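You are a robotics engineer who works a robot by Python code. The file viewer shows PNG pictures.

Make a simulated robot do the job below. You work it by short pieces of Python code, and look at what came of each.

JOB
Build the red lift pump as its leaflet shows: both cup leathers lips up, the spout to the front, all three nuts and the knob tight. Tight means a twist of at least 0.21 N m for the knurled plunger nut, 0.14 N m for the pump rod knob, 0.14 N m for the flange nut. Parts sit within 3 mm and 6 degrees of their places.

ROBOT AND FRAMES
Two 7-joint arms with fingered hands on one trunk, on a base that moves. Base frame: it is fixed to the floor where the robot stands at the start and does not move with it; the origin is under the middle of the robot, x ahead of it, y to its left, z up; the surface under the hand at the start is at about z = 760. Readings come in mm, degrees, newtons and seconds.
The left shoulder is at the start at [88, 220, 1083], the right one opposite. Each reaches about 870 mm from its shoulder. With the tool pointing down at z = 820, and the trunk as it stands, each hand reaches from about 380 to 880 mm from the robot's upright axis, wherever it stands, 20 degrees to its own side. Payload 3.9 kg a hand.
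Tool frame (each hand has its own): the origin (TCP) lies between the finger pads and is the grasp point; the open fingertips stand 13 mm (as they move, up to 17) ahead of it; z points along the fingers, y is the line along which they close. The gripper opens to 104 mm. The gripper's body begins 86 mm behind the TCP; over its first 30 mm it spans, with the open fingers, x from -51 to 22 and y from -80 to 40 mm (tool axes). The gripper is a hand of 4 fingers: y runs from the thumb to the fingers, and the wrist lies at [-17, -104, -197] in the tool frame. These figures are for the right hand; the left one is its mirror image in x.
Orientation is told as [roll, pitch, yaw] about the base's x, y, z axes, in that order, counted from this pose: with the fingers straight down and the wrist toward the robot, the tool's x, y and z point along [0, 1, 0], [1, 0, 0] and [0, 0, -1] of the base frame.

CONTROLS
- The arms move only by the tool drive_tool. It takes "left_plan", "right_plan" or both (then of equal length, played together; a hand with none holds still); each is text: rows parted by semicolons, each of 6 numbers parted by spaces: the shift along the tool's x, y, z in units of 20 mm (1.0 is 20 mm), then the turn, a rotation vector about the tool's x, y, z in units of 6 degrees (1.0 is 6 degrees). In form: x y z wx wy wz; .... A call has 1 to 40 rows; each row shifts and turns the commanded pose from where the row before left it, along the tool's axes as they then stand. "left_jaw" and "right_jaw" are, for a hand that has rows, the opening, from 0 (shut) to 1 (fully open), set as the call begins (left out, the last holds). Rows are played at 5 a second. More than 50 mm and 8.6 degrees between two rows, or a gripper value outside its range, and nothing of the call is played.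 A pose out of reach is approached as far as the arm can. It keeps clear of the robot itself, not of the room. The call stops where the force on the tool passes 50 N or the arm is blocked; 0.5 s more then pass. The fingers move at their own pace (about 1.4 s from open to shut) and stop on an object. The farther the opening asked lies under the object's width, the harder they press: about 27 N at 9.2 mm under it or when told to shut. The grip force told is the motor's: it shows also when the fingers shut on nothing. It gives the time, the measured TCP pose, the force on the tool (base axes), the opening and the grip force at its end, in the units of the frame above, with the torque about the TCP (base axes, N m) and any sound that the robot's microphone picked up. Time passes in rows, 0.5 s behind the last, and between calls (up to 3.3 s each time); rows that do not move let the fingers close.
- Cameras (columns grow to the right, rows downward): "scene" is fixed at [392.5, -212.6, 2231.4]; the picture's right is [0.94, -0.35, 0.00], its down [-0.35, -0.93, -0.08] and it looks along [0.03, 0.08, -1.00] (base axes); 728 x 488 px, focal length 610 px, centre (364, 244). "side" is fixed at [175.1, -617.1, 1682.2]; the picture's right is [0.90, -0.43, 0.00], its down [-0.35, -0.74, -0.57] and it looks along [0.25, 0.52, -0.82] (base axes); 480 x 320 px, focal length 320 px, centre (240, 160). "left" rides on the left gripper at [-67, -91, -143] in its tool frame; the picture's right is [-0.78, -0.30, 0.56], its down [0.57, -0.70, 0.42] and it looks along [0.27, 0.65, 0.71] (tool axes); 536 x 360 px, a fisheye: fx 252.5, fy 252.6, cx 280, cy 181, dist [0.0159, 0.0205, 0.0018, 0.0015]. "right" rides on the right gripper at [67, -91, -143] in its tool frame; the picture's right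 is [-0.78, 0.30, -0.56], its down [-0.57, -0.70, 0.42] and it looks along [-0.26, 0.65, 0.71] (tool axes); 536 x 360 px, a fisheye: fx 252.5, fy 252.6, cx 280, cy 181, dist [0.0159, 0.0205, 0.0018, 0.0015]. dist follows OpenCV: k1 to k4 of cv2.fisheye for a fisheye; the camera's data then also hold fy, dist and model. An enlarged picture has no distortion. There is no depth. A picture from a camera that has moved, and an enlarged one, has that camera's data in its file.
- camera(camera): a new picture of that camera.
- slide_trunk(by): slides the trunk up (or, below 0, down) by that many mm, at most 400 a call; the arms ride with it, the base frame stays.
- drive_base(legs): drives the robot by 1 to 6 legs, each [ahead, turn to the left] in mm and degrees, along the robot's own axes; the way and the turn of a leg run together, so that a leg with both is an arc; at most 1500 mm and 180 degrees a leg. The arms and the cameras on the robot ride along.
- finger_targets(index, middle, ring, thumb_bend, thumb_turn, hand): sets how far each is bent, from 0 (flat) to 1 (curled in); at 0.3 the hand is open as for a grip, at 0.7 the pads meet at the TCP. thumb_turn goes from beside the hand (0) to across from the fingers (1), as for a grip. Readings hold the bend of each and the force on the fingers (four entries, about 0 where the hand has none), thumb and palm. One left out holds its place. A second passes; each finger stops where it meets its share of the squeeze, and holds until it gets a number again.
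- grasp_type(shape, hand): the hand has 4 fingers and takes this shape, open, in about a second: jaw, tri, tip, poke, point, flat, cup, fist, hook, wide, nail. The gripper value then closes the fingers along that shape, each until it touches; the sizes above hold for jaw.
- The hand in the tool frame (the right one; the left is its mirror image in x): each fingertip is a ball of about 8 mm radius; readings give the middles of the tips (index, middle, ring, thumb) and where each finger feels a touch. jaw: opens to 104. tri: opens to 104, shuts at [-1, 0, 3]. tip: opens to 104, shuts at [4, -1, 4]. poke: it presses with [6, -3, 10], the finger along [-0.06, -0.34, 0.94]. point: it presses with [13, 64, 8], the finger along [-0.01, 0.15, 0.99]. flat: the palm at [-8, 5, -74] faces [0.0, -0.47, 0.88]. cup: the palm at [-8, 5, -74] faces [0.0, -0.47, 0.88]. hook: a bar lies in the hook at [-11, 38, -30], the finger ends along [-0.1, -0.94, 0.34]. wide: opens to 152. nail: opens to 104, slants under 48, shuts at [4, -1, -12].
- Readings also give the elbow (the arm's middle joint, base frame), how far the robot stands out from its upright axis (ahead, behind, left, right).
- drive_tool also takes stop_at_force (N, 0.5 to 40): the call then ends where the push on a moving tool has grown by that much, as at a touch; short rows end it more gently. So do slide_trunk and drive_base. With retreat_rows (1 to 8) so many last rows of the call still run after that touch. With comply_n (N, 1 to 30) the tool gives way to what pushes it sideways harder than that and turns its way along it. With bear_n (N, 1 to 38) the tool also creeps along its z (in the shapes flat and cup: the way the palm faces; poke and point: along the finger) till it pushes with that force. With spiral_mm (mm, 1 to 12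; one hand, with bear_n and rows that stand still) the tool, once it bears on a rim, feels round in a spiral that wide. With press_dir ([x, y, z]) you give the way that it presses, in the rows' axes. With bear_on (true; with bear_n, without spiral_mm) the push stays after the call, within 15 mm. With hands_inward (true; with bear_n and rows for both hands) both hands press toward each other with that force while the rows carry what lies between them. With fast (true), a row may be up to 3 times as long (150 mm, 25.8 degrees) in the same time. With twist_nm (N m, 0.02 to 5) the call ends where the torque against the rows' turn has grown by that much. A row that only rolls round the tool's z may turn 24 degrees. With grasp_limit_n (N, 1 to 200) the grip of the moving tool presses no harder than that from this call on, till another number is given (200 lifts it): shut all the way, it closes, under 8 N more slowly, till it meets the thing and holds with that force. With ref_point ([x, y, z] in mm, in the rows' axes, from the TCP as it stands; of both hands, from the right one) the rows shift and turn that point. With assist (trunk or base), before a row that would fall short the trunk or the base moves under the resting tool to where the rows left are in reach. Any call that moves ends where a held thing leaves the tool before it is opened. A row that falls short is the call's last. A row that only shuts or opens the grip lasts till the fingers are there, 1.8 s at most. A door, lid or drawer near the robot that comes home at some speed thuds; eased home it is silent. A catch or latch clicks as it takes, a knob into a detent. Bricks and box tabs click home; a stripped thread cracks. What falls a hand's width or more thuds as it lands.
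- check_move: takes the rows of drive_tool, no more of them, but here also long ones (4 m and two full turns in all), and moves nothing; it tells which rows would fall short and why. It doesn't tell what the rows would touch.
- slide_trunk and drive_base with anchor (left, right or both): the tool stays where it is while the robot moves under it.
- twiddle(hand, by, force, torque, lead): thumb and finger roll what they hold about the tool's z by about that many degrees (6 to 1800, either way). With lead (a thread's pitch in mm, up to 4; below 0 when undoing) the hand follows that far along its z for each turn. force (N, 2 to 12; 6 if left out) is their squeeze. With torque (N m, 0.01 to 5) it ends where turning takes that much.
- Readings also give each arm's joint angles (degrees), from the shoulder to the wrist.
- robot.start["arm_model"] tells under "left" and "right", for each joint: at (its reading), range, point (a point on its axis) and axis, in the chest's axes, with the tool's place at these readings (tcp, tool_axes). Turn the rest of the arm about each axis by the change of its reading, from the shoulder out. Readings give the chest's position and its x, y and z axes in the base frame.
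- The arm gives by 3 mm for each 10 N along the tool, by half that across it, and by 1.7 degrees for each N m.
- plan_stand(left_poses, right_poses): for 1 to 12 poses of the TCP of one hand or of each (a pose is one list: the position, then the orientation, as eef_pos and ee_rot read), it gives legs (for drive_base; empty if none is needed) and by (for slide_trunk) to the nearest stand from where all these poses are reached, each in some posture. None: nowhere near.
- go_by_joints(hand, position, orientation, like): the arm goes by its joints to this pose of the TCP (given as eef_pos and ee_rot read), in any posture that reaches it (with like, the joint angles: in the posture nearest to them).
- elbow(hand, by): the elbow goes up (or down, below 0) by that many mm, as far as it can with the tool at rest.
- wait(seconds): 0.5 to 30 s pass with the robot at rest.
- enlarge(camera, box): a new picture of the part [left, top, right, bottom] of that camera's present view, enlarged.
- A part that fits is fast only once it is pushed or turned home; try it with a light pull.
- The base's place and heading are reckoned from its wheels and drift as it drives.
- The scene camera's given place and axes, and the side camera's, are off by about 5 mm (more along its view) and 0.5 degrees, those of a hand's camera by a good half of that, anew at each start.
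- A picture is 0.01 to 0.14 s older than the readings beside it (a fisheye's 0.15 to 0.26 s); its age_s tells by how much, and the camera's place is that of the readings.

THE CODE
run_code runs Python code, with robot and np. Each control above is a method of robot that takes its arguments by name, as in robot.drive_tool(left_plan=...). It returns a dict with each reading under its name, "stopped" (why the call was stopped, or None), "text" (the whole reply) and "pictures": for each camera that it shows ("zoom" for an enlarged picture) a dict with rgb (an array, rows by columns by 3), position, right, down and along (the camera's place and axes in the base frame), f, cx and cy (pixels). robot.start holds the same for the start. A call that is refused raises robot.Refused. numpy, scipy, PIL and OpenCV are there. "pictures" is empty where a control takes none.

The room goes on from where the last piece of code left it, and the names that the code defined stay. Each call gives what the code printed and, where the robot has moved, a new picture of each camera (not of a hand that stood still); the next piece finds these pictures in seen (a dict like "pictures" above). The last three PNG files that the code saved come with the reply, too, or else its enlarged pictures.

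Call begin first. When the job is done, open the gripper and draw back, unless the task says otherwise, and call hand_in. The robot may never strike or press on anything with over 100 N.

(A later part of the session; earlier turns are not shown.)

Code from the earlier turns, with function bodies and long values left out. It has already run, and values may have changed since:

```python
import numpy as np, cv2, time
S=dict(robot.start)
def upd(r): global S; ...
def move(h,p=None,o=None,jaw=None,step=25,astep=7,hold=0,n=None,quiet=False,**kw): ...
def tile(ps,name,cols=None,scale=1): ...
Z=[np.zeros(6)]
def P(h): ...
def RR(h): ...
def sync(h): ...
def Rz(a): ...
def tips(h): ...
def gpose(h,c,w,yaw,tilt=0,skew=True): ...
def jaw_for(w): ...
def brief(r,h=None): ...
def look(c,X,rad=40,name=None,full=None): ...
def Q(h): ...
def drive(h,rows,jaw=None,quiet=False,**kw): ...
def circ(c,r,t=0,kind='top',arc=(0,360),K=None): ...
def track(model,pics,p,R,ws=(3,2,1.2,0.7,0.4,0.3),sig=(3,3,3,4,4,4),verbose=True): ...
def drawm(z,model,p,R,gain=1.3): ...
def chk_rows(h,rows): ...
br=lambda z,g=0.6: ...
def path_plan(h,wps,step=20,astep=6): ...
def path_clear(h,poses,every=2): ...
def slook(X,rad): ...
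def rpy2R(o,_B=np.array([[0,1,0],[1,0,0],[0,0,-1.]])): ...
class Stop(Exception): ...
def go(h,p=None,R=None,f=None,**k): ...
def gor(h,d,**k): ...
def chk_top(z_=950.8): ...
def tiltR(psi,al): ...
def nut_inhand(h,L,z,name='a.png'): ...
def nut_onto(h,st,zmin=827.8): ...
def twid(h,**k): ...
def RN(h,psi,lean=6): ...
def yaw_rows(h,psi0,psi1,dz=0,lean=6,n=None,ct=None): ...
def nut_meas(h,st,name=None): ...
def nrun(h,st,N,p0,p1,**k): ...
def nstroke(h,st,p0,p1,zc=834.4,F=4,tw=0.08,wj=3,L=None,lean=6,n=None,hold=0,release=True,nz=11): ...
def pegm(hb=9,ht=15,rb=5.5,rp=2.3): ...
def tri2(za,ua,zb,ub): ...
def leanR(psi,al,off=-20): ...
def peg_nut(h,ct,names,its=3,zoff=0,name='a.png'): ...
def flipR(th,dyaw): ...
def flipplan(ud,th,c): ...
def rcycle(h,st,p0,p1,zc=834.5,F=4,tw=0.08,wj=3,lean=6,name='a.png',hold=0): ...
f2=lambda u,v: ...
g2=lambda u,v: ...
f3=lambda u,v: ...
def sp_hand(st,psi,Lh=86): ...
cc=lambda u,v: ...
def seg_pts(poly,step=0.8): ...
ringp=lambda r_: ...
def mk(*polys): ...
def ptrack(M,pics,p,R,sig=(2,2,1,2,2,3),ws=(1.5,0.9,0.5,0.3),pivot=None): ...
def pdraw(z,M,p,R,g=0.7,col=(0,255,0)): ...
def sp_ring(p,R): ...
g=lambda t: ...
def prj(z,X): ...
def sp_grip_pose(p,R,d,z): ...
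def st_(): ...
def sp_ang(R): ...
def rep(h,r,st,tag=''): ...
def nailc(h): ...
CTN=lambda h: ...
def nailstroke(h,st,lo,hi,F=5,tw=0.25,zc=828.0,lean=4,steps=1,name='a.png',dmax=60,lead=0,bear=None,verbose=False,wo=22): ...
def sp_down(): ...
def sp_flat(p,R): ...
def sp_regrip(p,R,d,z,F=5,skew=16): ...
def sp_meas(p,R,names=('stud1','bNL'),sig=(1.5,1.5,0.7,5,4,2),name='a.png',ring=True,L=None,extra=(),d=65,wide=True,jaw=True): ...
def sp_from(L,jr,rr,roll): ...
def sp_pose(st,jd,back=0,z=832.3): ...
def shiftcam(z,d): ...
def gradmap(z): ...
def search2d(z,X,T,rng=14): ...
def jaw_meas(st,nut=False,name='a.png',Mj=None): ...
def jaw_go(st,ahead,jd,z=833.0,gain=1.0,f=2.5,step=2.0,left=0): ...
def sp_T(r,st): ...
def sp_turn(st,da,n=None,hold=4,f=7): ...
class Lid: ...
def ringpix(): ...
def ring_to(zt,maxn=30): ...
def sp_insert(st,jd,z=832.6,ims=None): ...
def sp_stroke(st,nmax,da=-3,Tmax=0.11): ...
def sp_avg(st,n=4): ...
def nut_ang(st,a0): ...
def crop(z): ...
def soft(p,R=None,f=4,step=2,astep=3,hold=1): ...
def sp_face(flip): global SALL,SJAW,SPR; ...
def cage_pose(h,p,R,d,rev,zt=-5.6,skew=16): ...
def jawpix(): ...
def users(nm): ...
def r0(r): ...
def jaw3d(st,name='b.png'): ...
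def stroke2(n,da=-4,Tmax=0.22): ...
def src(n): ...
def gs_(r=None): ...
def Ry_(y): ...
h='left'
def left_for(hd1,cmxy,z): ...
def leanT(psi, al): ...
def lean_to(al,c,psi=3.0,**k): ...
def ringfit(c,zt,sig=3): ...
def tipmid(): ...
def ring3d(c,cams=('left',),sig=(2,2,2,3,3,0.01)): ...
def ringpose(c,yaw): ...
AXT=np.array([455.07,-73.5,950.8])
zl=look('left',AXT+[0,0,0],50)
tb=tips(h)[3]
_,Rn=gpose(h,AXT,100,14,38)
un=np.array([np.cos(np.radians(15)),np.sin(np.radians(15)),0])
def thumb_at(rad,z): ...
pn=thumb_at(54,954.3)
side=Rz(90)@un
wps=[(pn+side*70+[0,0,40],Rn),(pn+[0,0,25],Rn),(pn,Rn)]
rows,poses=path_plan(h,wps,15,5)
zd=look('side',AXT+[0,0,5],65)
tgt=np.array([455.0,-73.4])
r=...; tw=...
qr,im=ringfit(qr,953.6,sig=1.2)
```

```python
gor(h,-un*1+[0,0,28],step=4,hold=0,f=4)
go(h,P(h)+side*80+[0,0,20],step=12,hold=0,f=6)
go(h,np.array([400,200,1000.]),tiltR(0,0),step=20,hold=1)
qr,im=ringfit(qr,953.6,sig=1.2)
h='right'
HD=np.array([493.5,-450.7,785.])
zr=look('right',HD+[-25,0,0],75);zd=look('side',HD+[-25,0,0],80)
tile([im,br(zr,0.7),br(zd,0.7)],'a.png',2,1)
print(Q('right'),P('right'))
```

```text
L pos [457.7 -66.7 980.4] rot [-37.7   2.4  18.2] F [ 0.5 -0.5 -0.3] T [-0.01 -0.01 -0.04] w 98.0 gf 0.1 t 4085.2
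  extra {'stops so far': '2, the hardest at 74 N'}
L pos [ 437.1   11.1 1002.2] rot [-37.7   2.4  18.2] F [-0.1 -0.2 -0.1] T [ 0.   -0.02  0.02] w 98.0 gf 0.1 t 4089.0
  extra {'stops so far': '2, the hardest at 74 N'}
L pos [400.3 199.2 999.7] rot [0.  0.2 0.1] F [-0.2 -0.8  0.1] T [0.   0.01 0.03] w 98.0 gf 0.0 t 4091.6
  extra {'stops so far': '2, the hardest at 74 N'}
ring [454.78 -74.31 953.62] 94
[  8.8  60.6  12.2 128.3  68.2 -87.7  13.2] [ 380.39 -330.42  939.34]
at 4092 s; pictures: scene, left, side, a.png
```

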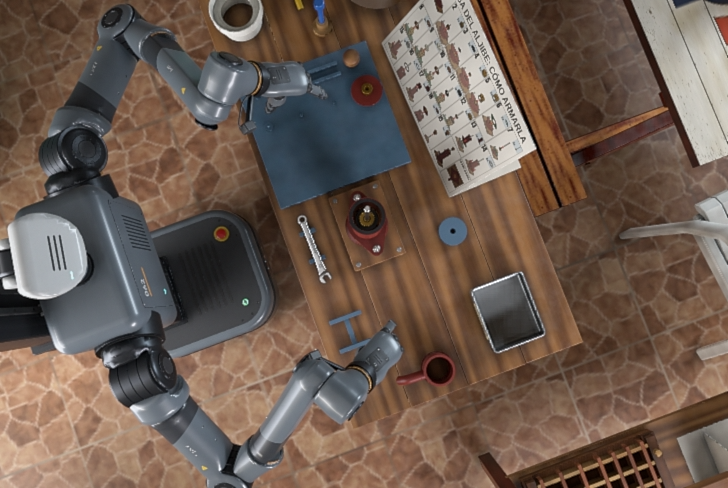

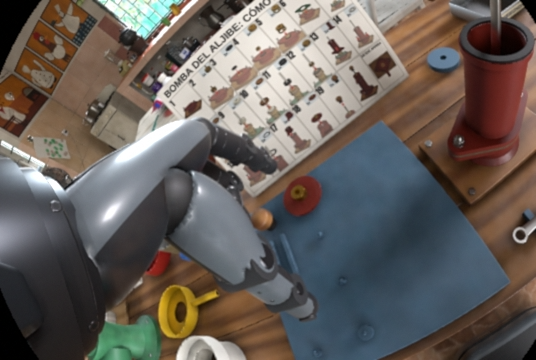

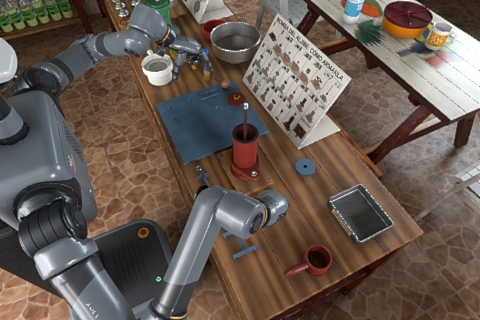

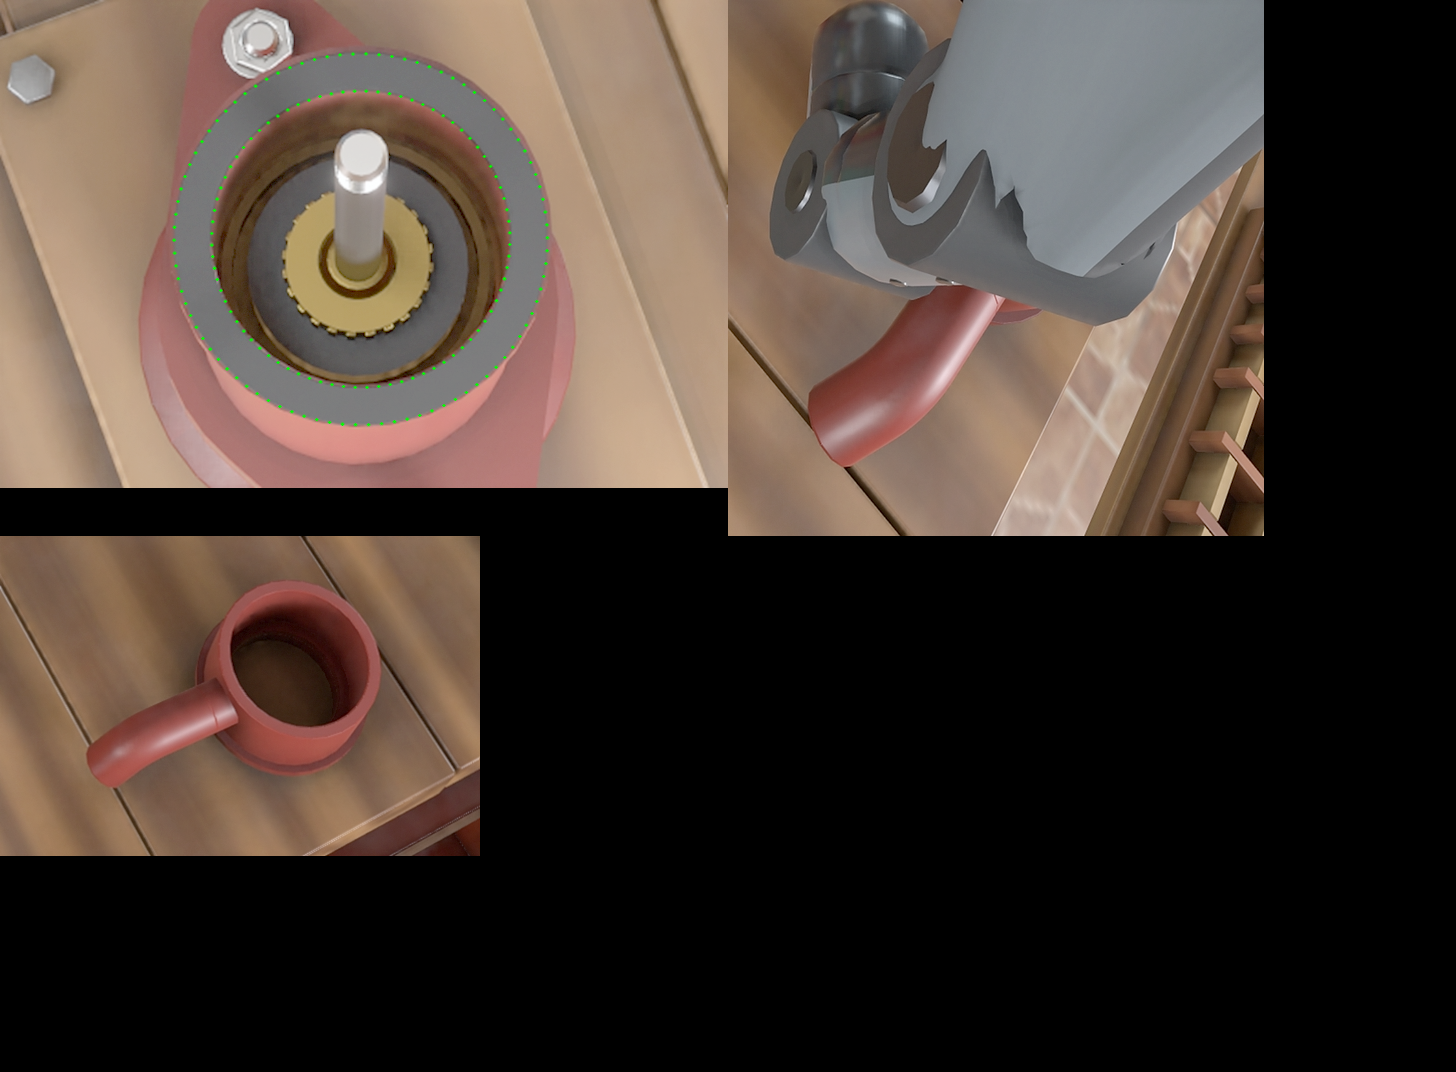

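```python
HEADT=[circ((0,0,0),36,kind='top',K=80),circ((0,0,0),31,kind='top',K=80)]
def headfit(c,zt,sig=3,rad=50):
    z=slook(np.r_[c[:2],zt],rad)
    q,_=track(HEADT,[z],np.r_[c[:2],zt],np.eye(3),sig=(sig,sig,0.05,0.01,0.01,0.01),ws=(2.5,1.5,0.8,0.5,0.3),verbose=False);print('head top',q,LASTINL)
    return q,drawm(br(z,0.7),HEADT,q,np.eye(3))
qh,im=headfit(HD,811.9)
def hpose(c,psi,al,ct=(0.3,-0.6,3.0)):
    R=tiltR(psi,-al) if (tiltR(psi,-al)@[0,0,-1])@rpy2R([0,0,psi])[:,0]<0 else tiltR(psi,al)
    return np.array(c,float)-R@np.array(ct),R
for psi in (35,-45):
    print('psi',psi)
    wps=[hpose(np.r_[qh[:2],900],psi,32),hpose(np.r_[qh[:2],797],psi,32),hpose(np.r_[qh[:2],950],psi,32),hpose((470,-250,1140),psi,32),hpose((455,-74,1140),psi,32),hpose((455,-74,990),psi,32)]
    rows,poses=path_plan(h,wps,50,8);path_clear(h,poses,4);print(chk_rows(h,rows).split('\n')[0])
tile([im],'a.png',1,1)
```

```text
head top [ 493.67 -451.24  811.9 ] 101
psi 35
0 [ 13.  59.  12. 117.  75. -88.   6.] 0.0 [(178, 'palm', 'spout'), (180, 'palm', 'head')]
4 [  66.   53.   -8.   23.   85. -103.  -41.] 0.3 [(124, 'palm', 'head'), (150, 'palm', 'spout')]
8 [ 63.  51. -15.  20.  91. -96. -46.] 3.7 [(60, 'palm', 'head'), (95, 'neck', 'head')]
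12 [  59.   60.  -10.   49.   98. -103.  -21.] 0.0 [(204, 'palm', 'head'), (219, 'palm', 'spout')]
16 [  62.   60.   -8.   75.  103. -102.    8.] 0.0 [(236, 'palm', 'rod'), (263, 'upper', 'table')]
20 [ 68.  51. -15.  91.  98. -93.  29.] 0.0 [(124, 'palm', 'rod'), (171, 'neck', 'rod')]
24 [ 55.  48. -20. 103.  91. -82.  29.] 0.0 [(23, 'palm', 'rod'), (66, 'neck', 'rod')]
25 [ 50.  48. -21. 104.  89. -79.  28.] 0.0 [(20, 'palm', 'rod'), (55, 'neck', 'rod')]
right hand would fall short: row 6, 7, 8 (row 6: the arm is stretched; short by 35.0 mm and 0.0 degrees; another posture of the arm reaches the last pose; with assist the robot looks for a place from which the rows are in reach)
psi -45
0 [  8.  59.  13. 127.  65. -86.  18.] 0.0 [(187, 'palm', 'spout'), (191, 'palm', 'head')]
4 [  8.  53.  13. 118.  51. -80.  39.] 0.0 [(152, 'palm', 'spout'), (153, 'palm', 'head')]
8 [ 12.  46.  11. 107.  35. -76.  63.] 0.0 [(124, 'palm', 'head'), (128, 'palm', 'spout')]
12 [  8.  42.   8. 105.  31. -68.  62.] 0.0 [(60, 'palm', 'head'), (66, 'palm', 'spout')]
16 [ 21.  49.  11. 112.  38. -88.  68.] 0.0 [(193, 'upper', 'table'), (204, 'fore', 'table')]
20 [  46.   50.   -3.  119.   40. -110.   85.] 0.0 [(186, 'upper', 'table'), (202, 'fore', 'table')]
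24 [  71.   52.  -31.  120.   51. -113.  114.] 0.0 [(126, 'palm', 'rod'), (149, 'neck', 'rod')]
28 [  64.   52.  -46.  127.   42. -105.  126.] 0.0 [(23, 'palm', 'rod'), (66, 'neck', 'rod')]
29 [  61.   53.  -50.  128.   37. -102.  128.] 0.0 [(20, 'palm', 'rod'), (56, 'neck', 'rod')]
every row is in reach
at 4092 s; pictures: scene, side, a.png
```

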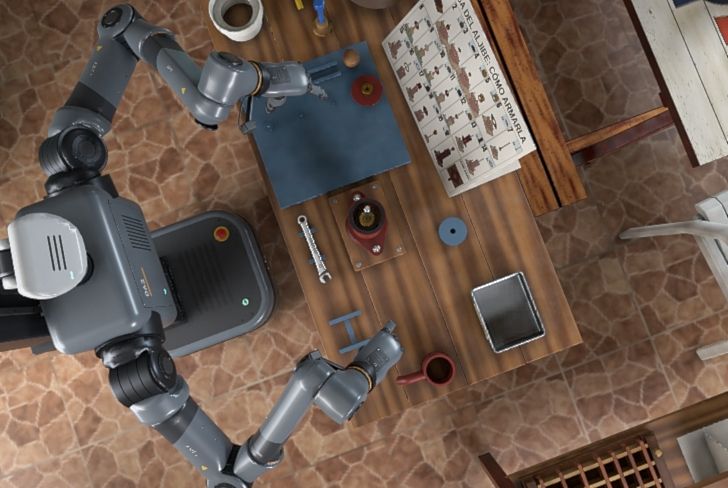

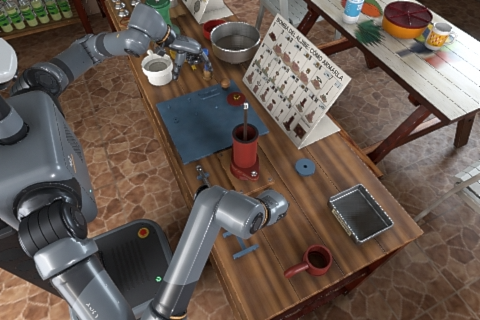

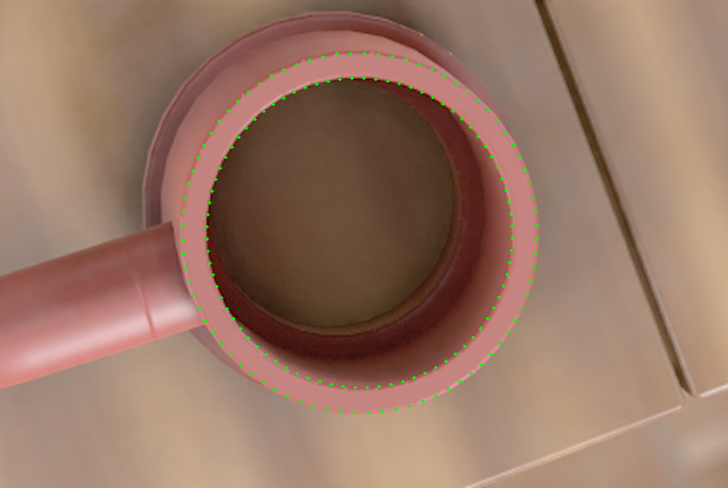

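```python
r=robot.grasp_type(shape='tri',hand=h);upd(r);sync(h)
r=drive(h,Z*6,jaw=jaw_for(96),grasp_limit_n=200,quiet=True);print(tips(h))
ph,Rh_=hpose(np.r_[qh[:2],798],-45,36)
print(np.round(tips(h)@Rh_.T+ph-np.r_[qh[:2],0],1))
go(h,ph+[-20,20,110],Rh_,step=15,astep=5,hold=0)
go(h,ph+[0,0,50],Rh_,step=10,hold=2,f=6)
zr=look('right',HD+[-20,0,0],70);zd=look('side',HD+[-25,0,20],90);zs=slook(HD+[-25,0,10],90)
tile([br(zr,0.7),br(zd,0.7),br(zs,0.7)],'a.png',2,1)
```

```text
[[ 12.   56.    4.2]
 [-10.6  56.1   4.1]
 [-30.9  -6.9 -53.4]
 [  0.  -57.    2.2]]
[[ 47.2 -32.8 803.9]
 [ 34.3 -45.9 790.7]
 [-45.7 -36.8 825.3]
 [-40.4  39.4 798.5]]
R pos [ 472.4 -432.1  910.8] rot [ 36.1   0.2 -45.2] F [-0.5  0.4  0.2] T [-0.02  0.01 -0.04] w 93.3 gf 0.1 t 4098.0
  extra {'stops so far': '2, the hardest at 74 N'}
R pos [ 492.7 -452.3  850.8] rot [ 36.    0.2 -45.1] F [ 0.06 -0.05  0.34] T [-0.03  0.01  0.01] w 93.3 gf 0.2 t 4101.2
  extra {'stops so far': '2, the hardest at 74 N'}
at 4102 s; pictures: scene, right, side, a.png
```

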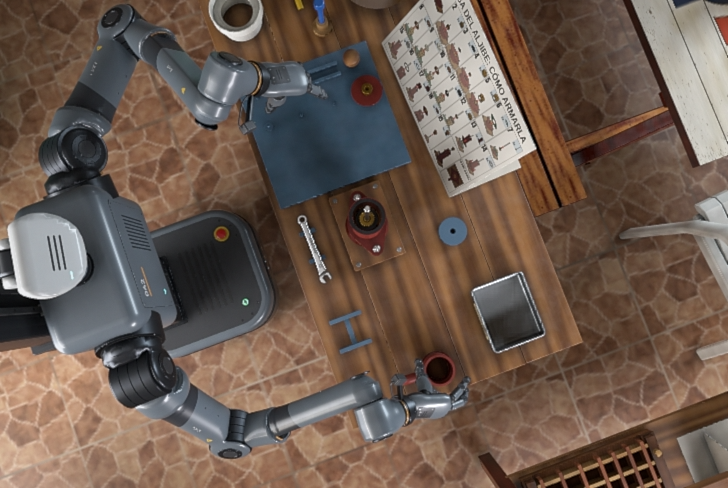

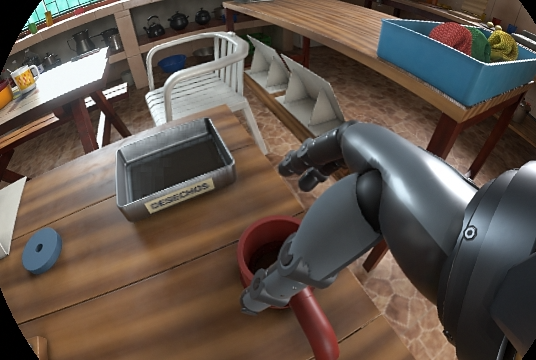

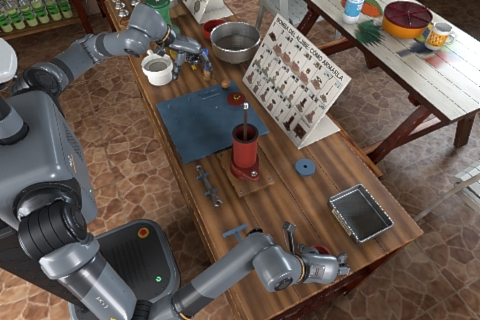

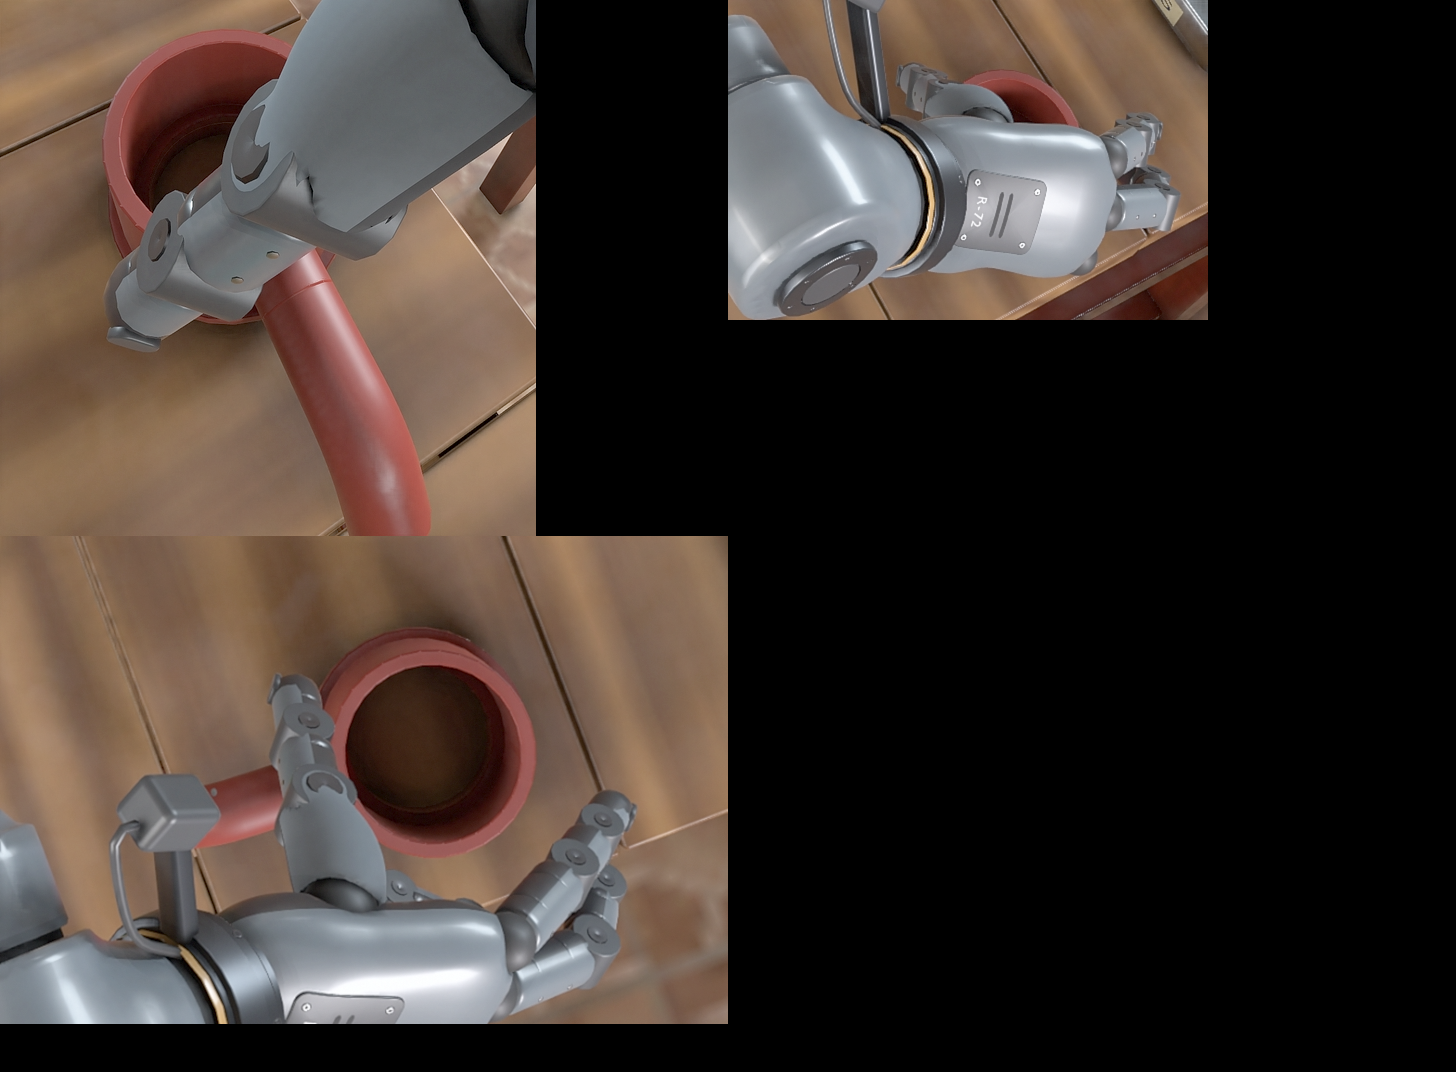

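```python
try:
    go(h,ph+[0,0,15],Rh_,step=5,hold=0,f=3);go(h,ph,Rh_,step=2.5,hold=2,f=3)
except Stop as e: sync(h);print(e)
r=drive(h,Z*4,jaw=jaw_for(80),grasp_limit_n=200,quiet=True)
def tipsrel(c):
    tw=tips(h)@rpy2R(S[h+'_ee_rot']).T+np.array(S[h+'_eef_pos'])-np.r_[c[:2],0]
    print('tips r,az,z',[(round(np.hypot(*t[:2]),1),round(np.degrees(np.arctan2(t[1],t[0]))),round(t[2],1)) for t in tw]);return tw
tipsrel(qh);gs_()
zr=look('right',HD+[-20,0,10],60);zs=slook(HD+[-25,0,10],80)
tile([br(zr,0.7),br(zs,0.7)],'a.png',2,1)
```

```text
R pos [ 492.  -453.1  815.3] rot [ 36.    0.2 -45.1] F [-0.4  0.1 -0.3] T [-0.04 -0.02  0.  ] w 93.3 gf 0.2 t 4103.8
  extra {'stops so far': '2, the hardest at 74 N'}
R pos [ 493.2 -452.5  801.9] rot [ 36.    0.2 -45.1] F [-0.18 -0.13 -0.13] T [0.01 0.02 0.  ] w 93.3 gf 0.1 t 4105.8
  extra {'stops so far': '2, the hardest at 74 N'}
tips r,az,z [(np.float64(48.6), -34, np.float64(805.2)), (np.float64(48.0), -54, np.float64(792.0)), (np.float64(57.9), -141, np.float64(827.2)), (np.float64(47.8), 135, np.float64(799.5))]
    [493.3, -452.5, 802.1] [36.0, 0.1, -45.2] w 79.1 ff [0.1, 0.0, 0.1, 0.1, 0.1, 0.0] [[5.0, 4.6, -6.1], None, [-30.1, 7.4, -9.8], [1.7, -9.2, -5.4]]
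at 4108 s; pictures: scene, right, side, a.png
```

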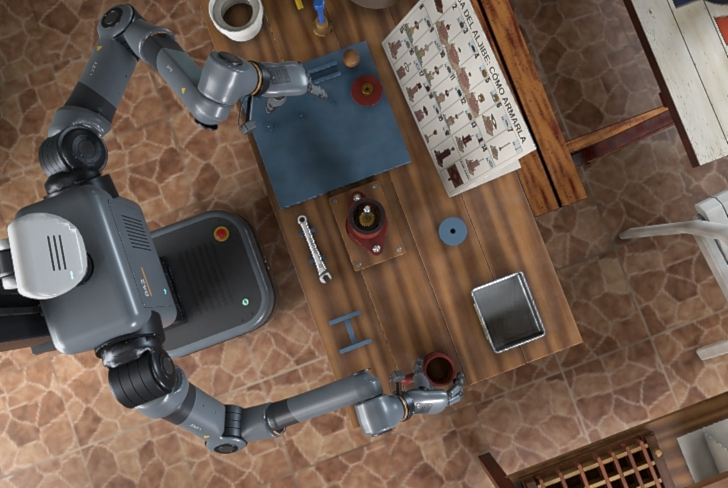

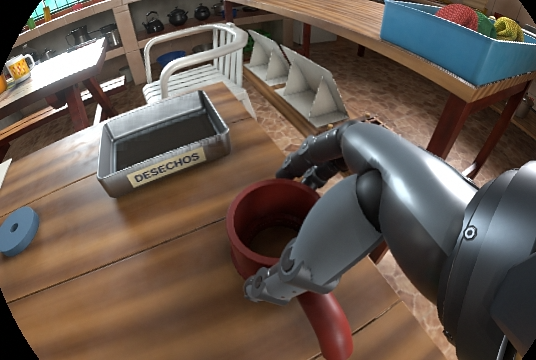

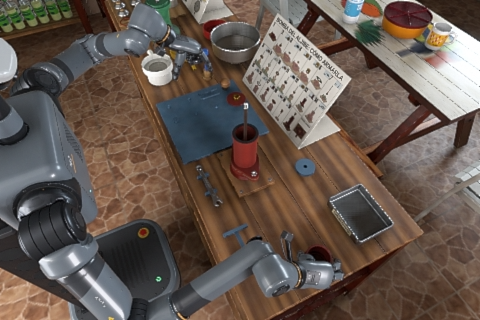

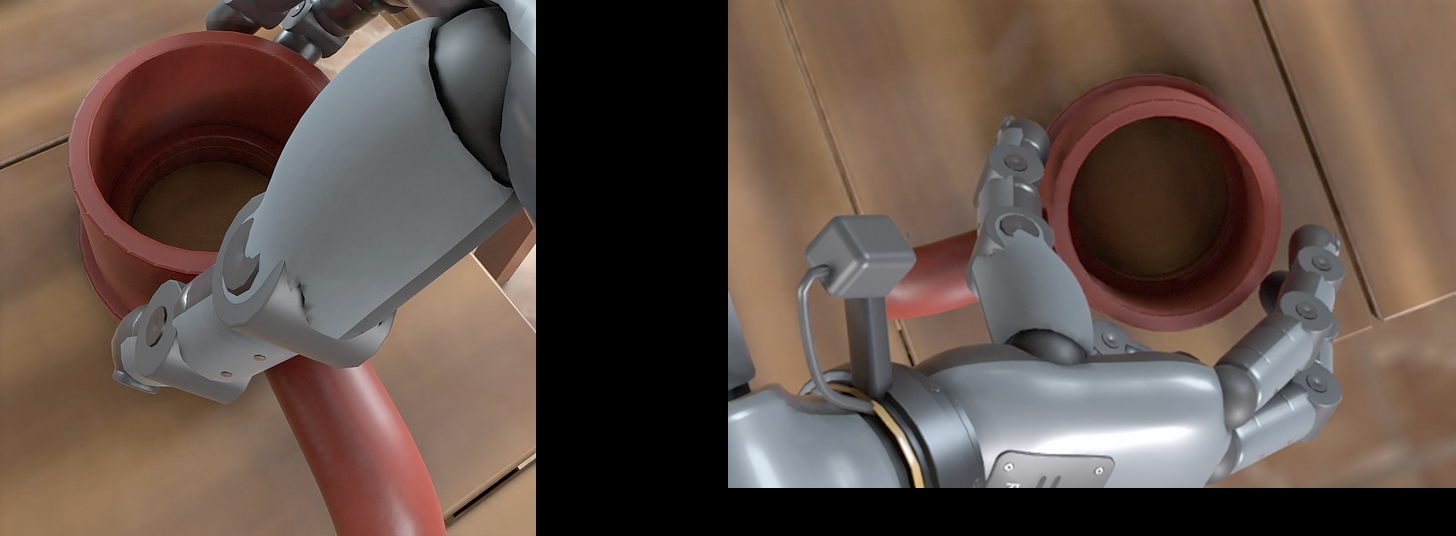

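```python
gor(h,(-2,-2,-2.5),step=1.5,hold=1,f=3)
r=drive(h,Z*8,jaw=jaw_for(55),grasp_limit_n=20,quiet=True);gs_();tipsrel(qh);print(r[h+'_mean force'],r[h+'_torque'])
z0=look('right',HD+[-20,0,10],60)
q0,im0=headfit(qh,811.9,sig=1.5)
r=move(h,P(h)+[0,0,10],None,step=2.5,hold=4,quiet=True);gs_();tipsrel(qh);print(r[h+'_mean force'],r[h+'_torque'],r['stopped'])
z1=look('right',HD+[-20,0,20],60)
tile([br(z0,0.7),br(z1,0.7),im0],'a.png',2,1)
```

```text
R pos [ 489.7 -454.5  799.1] rot [ 36.1   0.1 -45.2] F [ 0.3  0.1 -0.3] T [0.   0.03 0.  ] w 78.7 gf 0.1 t 4109.2
  extra {'stops so far': '2, the hardest at 74 N'}
    [489.6, -454.4, 799.1] [36.0, 0.1, -45.2] w 64.6 ff [10.2, 8.4, 0.1, 0.0, 19.3, 0.1] [[10.1, 34.9, 3.7], [-10.7, 35.0, 5.4], None, [-0.5, -34.9, 3.1]]
tips r,az,z [(np.float64(41.1), -37, np.float64(802.2)), (np.float64(41.0), -61, np.float64(789.2)), (np.float64(67.3), -140, np.float64(833.2)), (np.float64(41.9), 139, np.float64(796.8))]
[-0.29, 0.12, 0.16] [0.03, 0.04, 0.01]
head top [ 494.   -451.83  811.9 ] 94
    [490.4, -456.1, 809.0] [36.3, -0.3, -44.6] w 64.7 ff [10.3, 7.9, 0.0, 0.1, 18.3, 0.0] [[10.0, 35.9, 3.8], [-10.2, 35.0, 4.4], None, [-0.2, -35.0, 4.1]]
tips r,az,z [(np.float64(42.7), -37, np.float64(812.4)), (np.float64(42.9), -60, np.float64(799.4)), (np.float64(68.1), -137, np.float64(843.0)), (np.float64(40.3), 140, np.float64(806.4))]
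[-0.06, 0.07, -5.16] [-0.03, -0.1, -0.01] None
at 4115 s; pictures: scene, right, side, a.png
```

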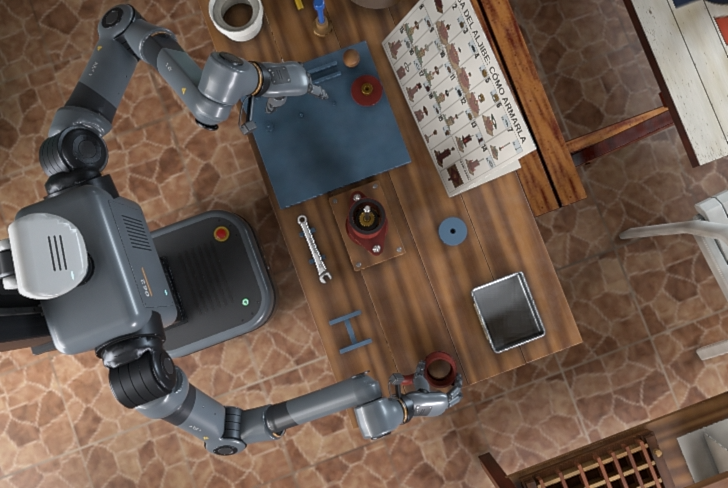

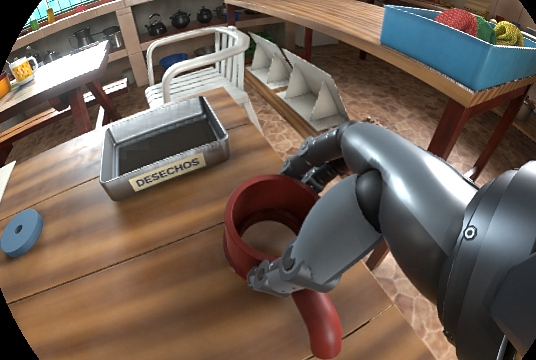

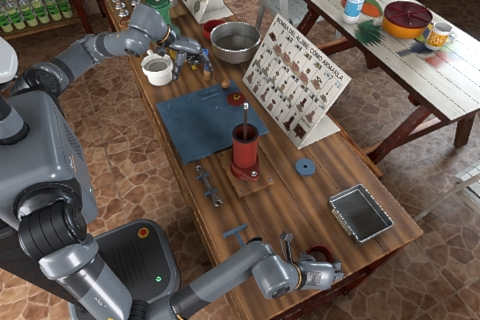

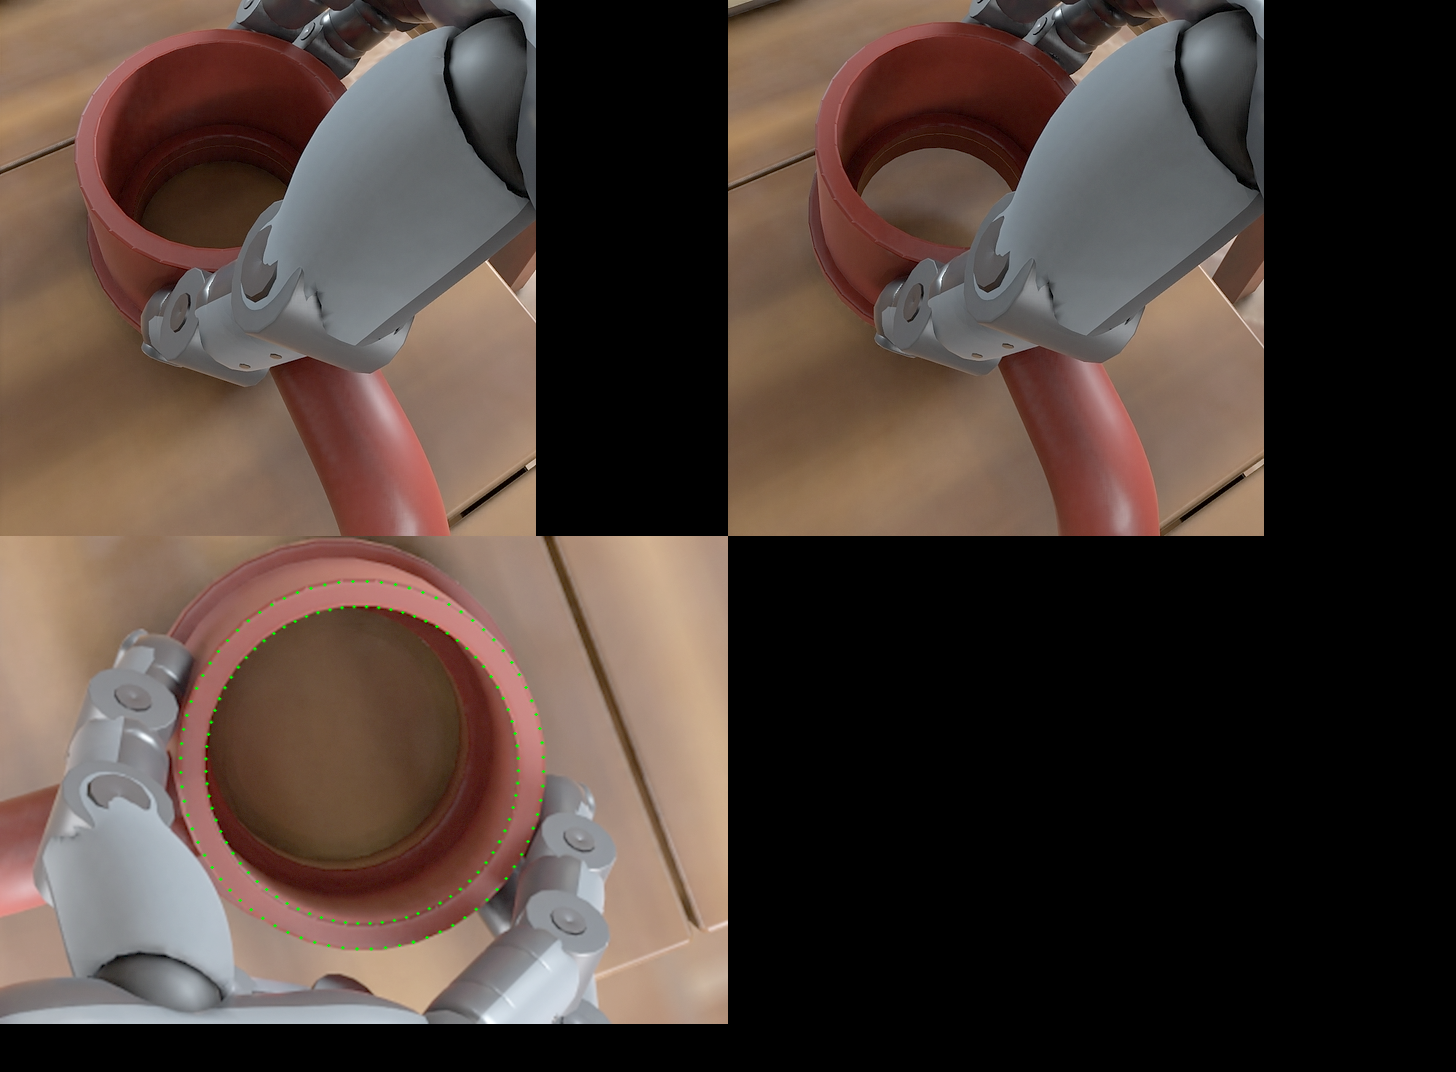

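```python
def head3d(c,R0_=np.eye(3),cams=('right',),sig=(2,2,2,3,3,0.01),model=None):
    m=model or HEADT
    zs=[slook(c,55)]+[look(cm_,c,52) for cm_ in cams]
    q,Rq=track(m,zs,np.array(c,float),R0_,sig=sig,ws=(2.5,1.5,0.8,0.5,0.3),verbose=False);print('head top',q,'tilt',np.round(np.degrees(Rq[:2,2]),1),LASTINL)
    return q,Rq,[drawm(br(z,0.6),m,q,Rq) for z in zs]
qa,Rqa,_=head3d(np.array([494.3,-453,820.5]))
za=look('right',HD+[-50,0,20],75)
r=robot.wait(seconds=12);upd(r);gs_();print(r[h+'_mean force'],r[h+'_torque'])
zb=look('right',HD+[-50,0,20],75)
qb,Rqb,ims=head3d(qa,Rqa)
a=np.asarray(za['rgb']).astype(int);b=np.asarray(zb['rgb']).astype(int)
tile([np.clip(np.abs(a-b)*4,0,255).astype(np.uint8),br(zb,0.7)]+ims,'a.png',2,0.9)
```

```text
head top [ 492.83 -455.08  820.08] tilt [-3.5 -3.5] 135
    [490.4, -456.1, 808.9] [36.3, -0.3, -44.5] w 61.5 ff [10.4, 7.7, 0.0, 0.0, 18.3, 0.1] [[10.4, 36.0, 4.2], [-10.1, 34.6, 4.0], None, [1.2, -34.2, 3.3]]
[0.05, -0.06, -5.02] [-0.05, -0.11, 0.02]
head top [ 492.87 -456.02  819.45] tilt [-5.9 -5.4] 135
at 4128 s; pictures: scene, right, side, a.png
```

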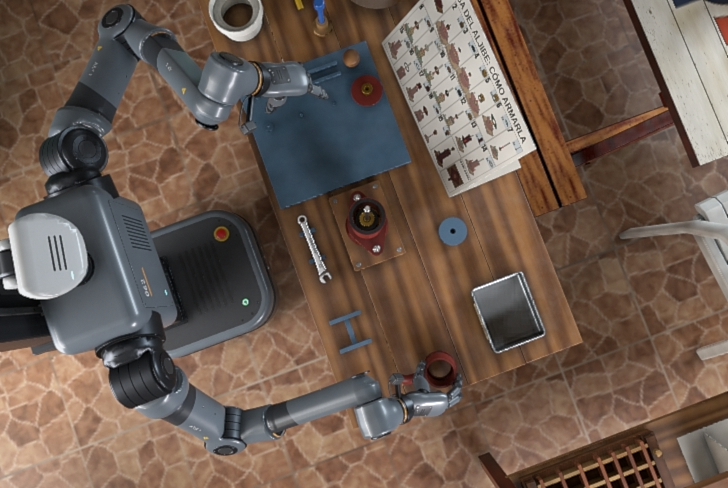

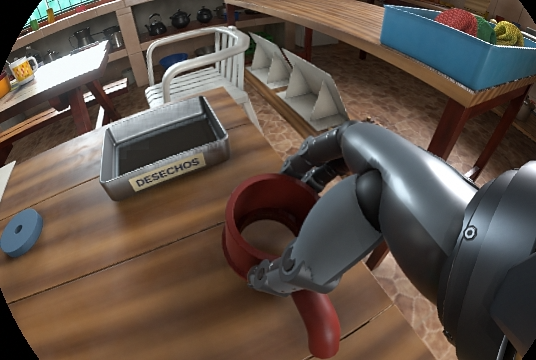

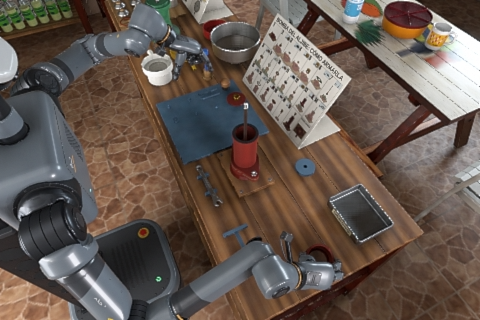

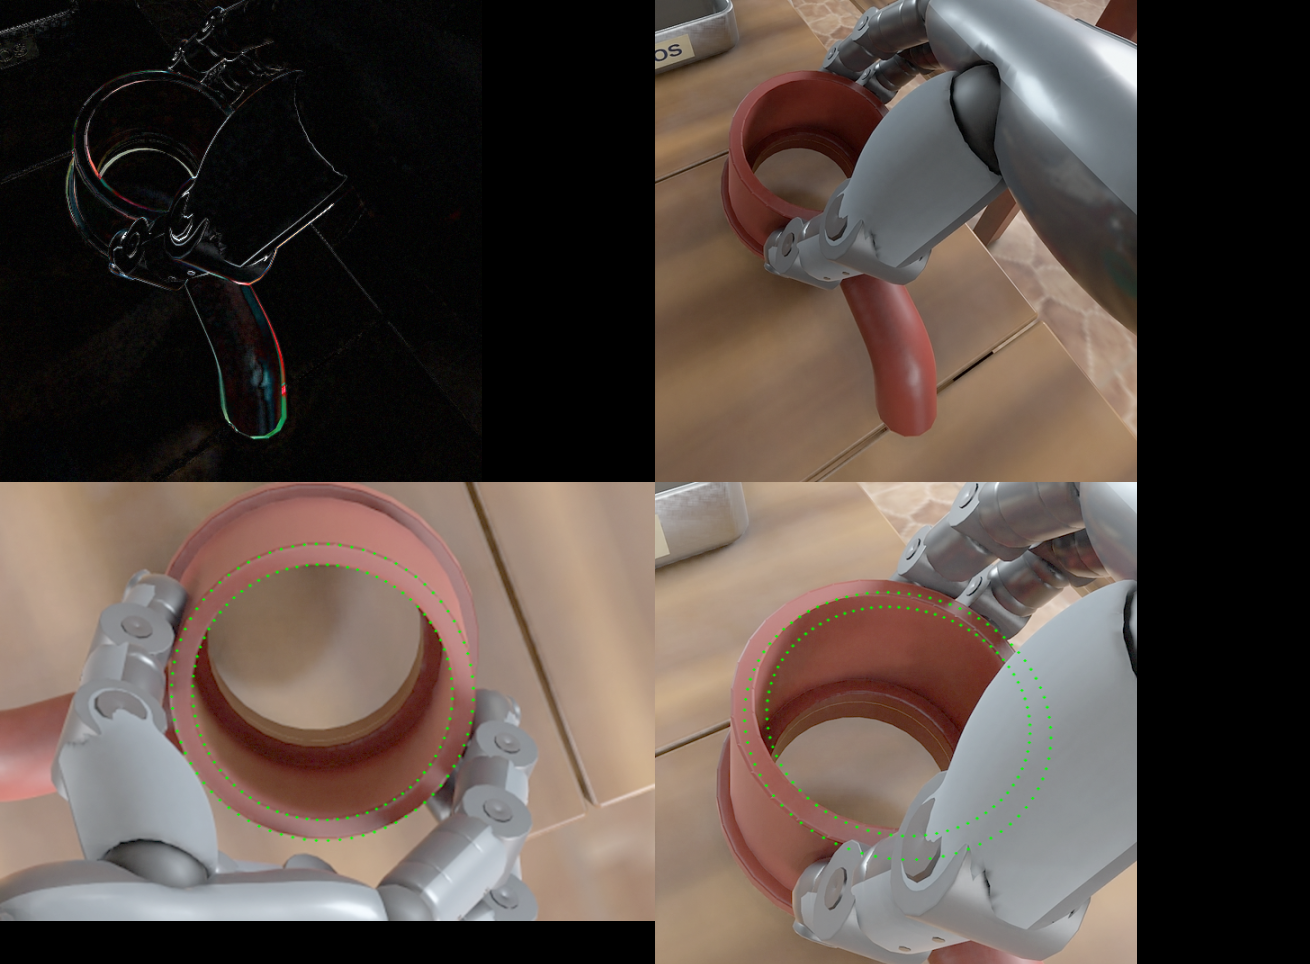

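```python
HIN=[circ((0,0,0),36,kind='top',K=80),circ((0,0,0),31,kind='top',K=80)]
c0=np.array(S[h+'_eef_pos'])+RR(h)@[0.3,-0.6,3.0]
p1,R1=hpose(c0+[0,0,10],-45,28)
go(h,p1,R1,step=4,astep=3,hold=0)
p2,R2=hpose(np.r_[488,-283,c0[2]+8],-45,27)
go(h,p2,R2,step=15,hold=1)
c1=np.array(S[h+'_eef_pos'])+RR(h)@[0.3,-0.6,3.0]
zs=slook(c1+[-20,0,0],75);zr=look('right',c1+[-20,0,0],70)
tile([br(zs,0.7),br(zr,0.7)],'a.png',2,1);gs_()
```

```text
R pos [ 489.9 -456.8  818.4] rot [ 27.9   0.  -45.1] F [-0.4  0.3 -4.6] T [-0.03 -0.1   0.  ] w 62.2 gf 20.0 t 4128.5
   touch [[10.4, 35.3, 4.2], [-9.8, 35.1, 4.7], None, [0.2, -34.9, 3.5]] ff [9.9, 8.5, 0.1, 0.1, 18.4]
  extra {'stops so far': '2, the hardest at 74 N'}
R pos [ 487.2 -286.3  817.1] rot [ 26.8  -0.3 -44.9] F [ 0.8  0.1 -4.9] T [-0.01 -0.15  0.04] w 62.1 gf 20.1 t 4131.3
   touch [[10.4, 36.4, 3.5], [-10.4, 34.9, 4.7], None, [1.5, -34.3, 3.3]] ff [10.0, 8.0, 0.1, 0.0, 17.9]
  extra {'stops so far': '2, the hardest at 74 N'}
    [487.2, -286.4, 817.2] [27.1, -0.2, -44.7] w 62.7 ff [10.4, 7.8, 0.0, 0.1, 18.1, 0.0] [[10.0, 36.8, 3.9], [-10.7, 35.4, 5.5], None, [0.7, -34.6, 2.8]]
at 4132 s; pictures: scene, right, side, a.png
```

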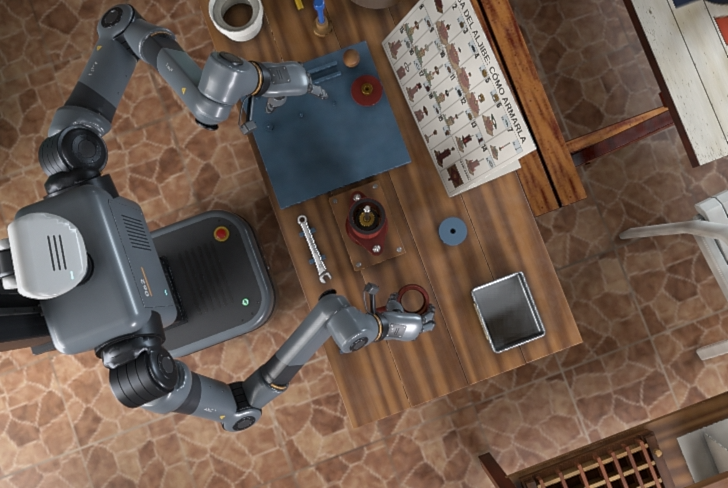

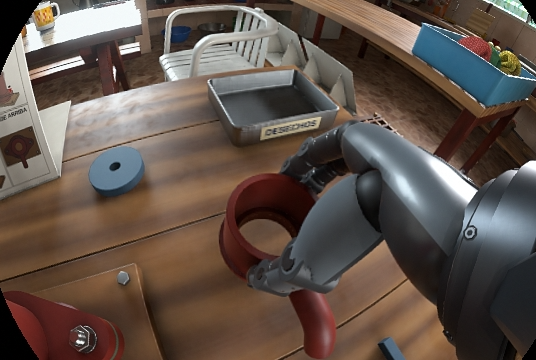

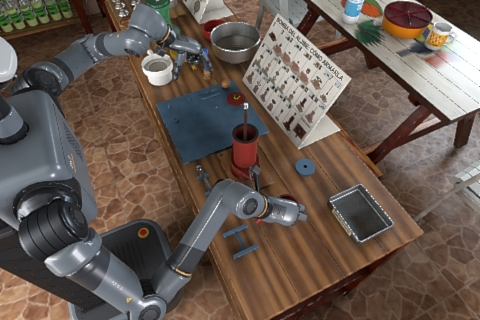

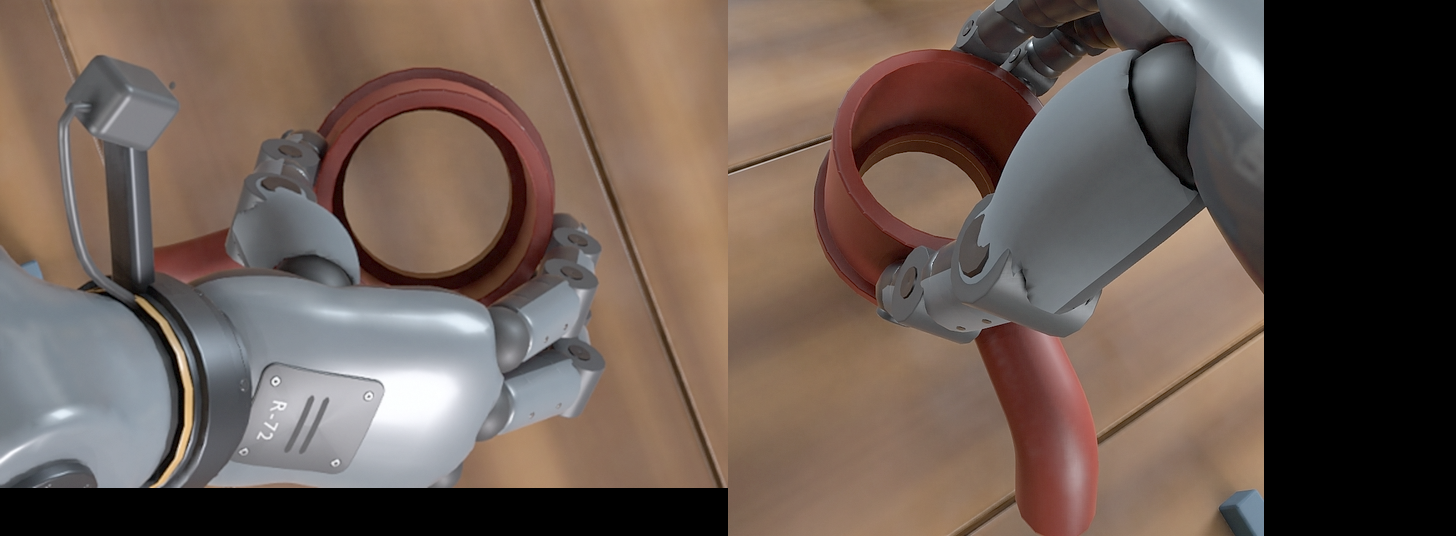

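```python
try: go(h,P(h)+[0,0,-24],step=2,hold=1,f=4)
except Stop as e: sync(h)
for i in range(4):
    r=drive(h,Z*3,quiet=True);F=np.array(r[h+'_mean force']);print(F,r[h+'_torque'],r[h+'_eef_pos'])
    if F[2]>0: break
    move(h,P(h)+[0,0,-1.2],None,step=1.2,hold=0,quiet=True)
r=drive(h,Z*6,grasp_limit_n=5,jaw=jaw_for(55),quiet=True);gs_();print(r[h+'_mean force'],r[h+'_torque'])
zs=slook(c1+[-20,0,-15],75);zr=look('right',c1+[-20,0,-15],70)
tile([br(zs,0.7),br(zr,0.7)],'a.png',2,1)
```

```text
R pos [ 487.  -285.6  802.8] rot [ 26.9  -0.2 -44.7] F [-0.3 -0.5 -2.3] T [-0.06 -0.04  0.  ] w 62.6 gf 19.8 t 4134.4
   touch [[10.4, 35.7, 4.6], [-10.3, 33.3, 5.8], None, [0.1, -35.1, 3.9]] ff [10.7, 8.7, 0.1, 0.1, 19.7]
  STOPPED: stopped in row 11 (right hand): the force on the tool changed by as much as was asked; the commanded pose now 
  extra {'stops so far': '2, the hardest at 74 N'}
[-0.23  0.95 -2.62] [-0.04, -0.06, 0.0] [487.0, -285.6, 803.1]
[ 0.93 -0.27 -2.14] [-0.06, -0.07, 0.02] [487.1, -285.6, 802.7]
[ 0.23  1.12 -0.03] [-0.05, -0.05, -0.04] [486.0, -285.8, 801.8]
[1.03 2.21 2.37] [-0.15, -0.11, 0.0] [486.3, -284.7, 799.9]
    [485.9, -286.0, 799.4] [26.7, 0.1, -45.2] w 66.0 ff [3.6, 1.8, 0.0, 0.0, 5.5, 0.0] [[9.9, 35.3, 3.7], [-10.5, 34.6, 5.5], None, [0.9, -34.6, 2.8]]
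[1.2, 2.02, 2.33] [-0.01, 0.0, -0.05]
at 4143 s; pictures: scene, right, side, a.png
```

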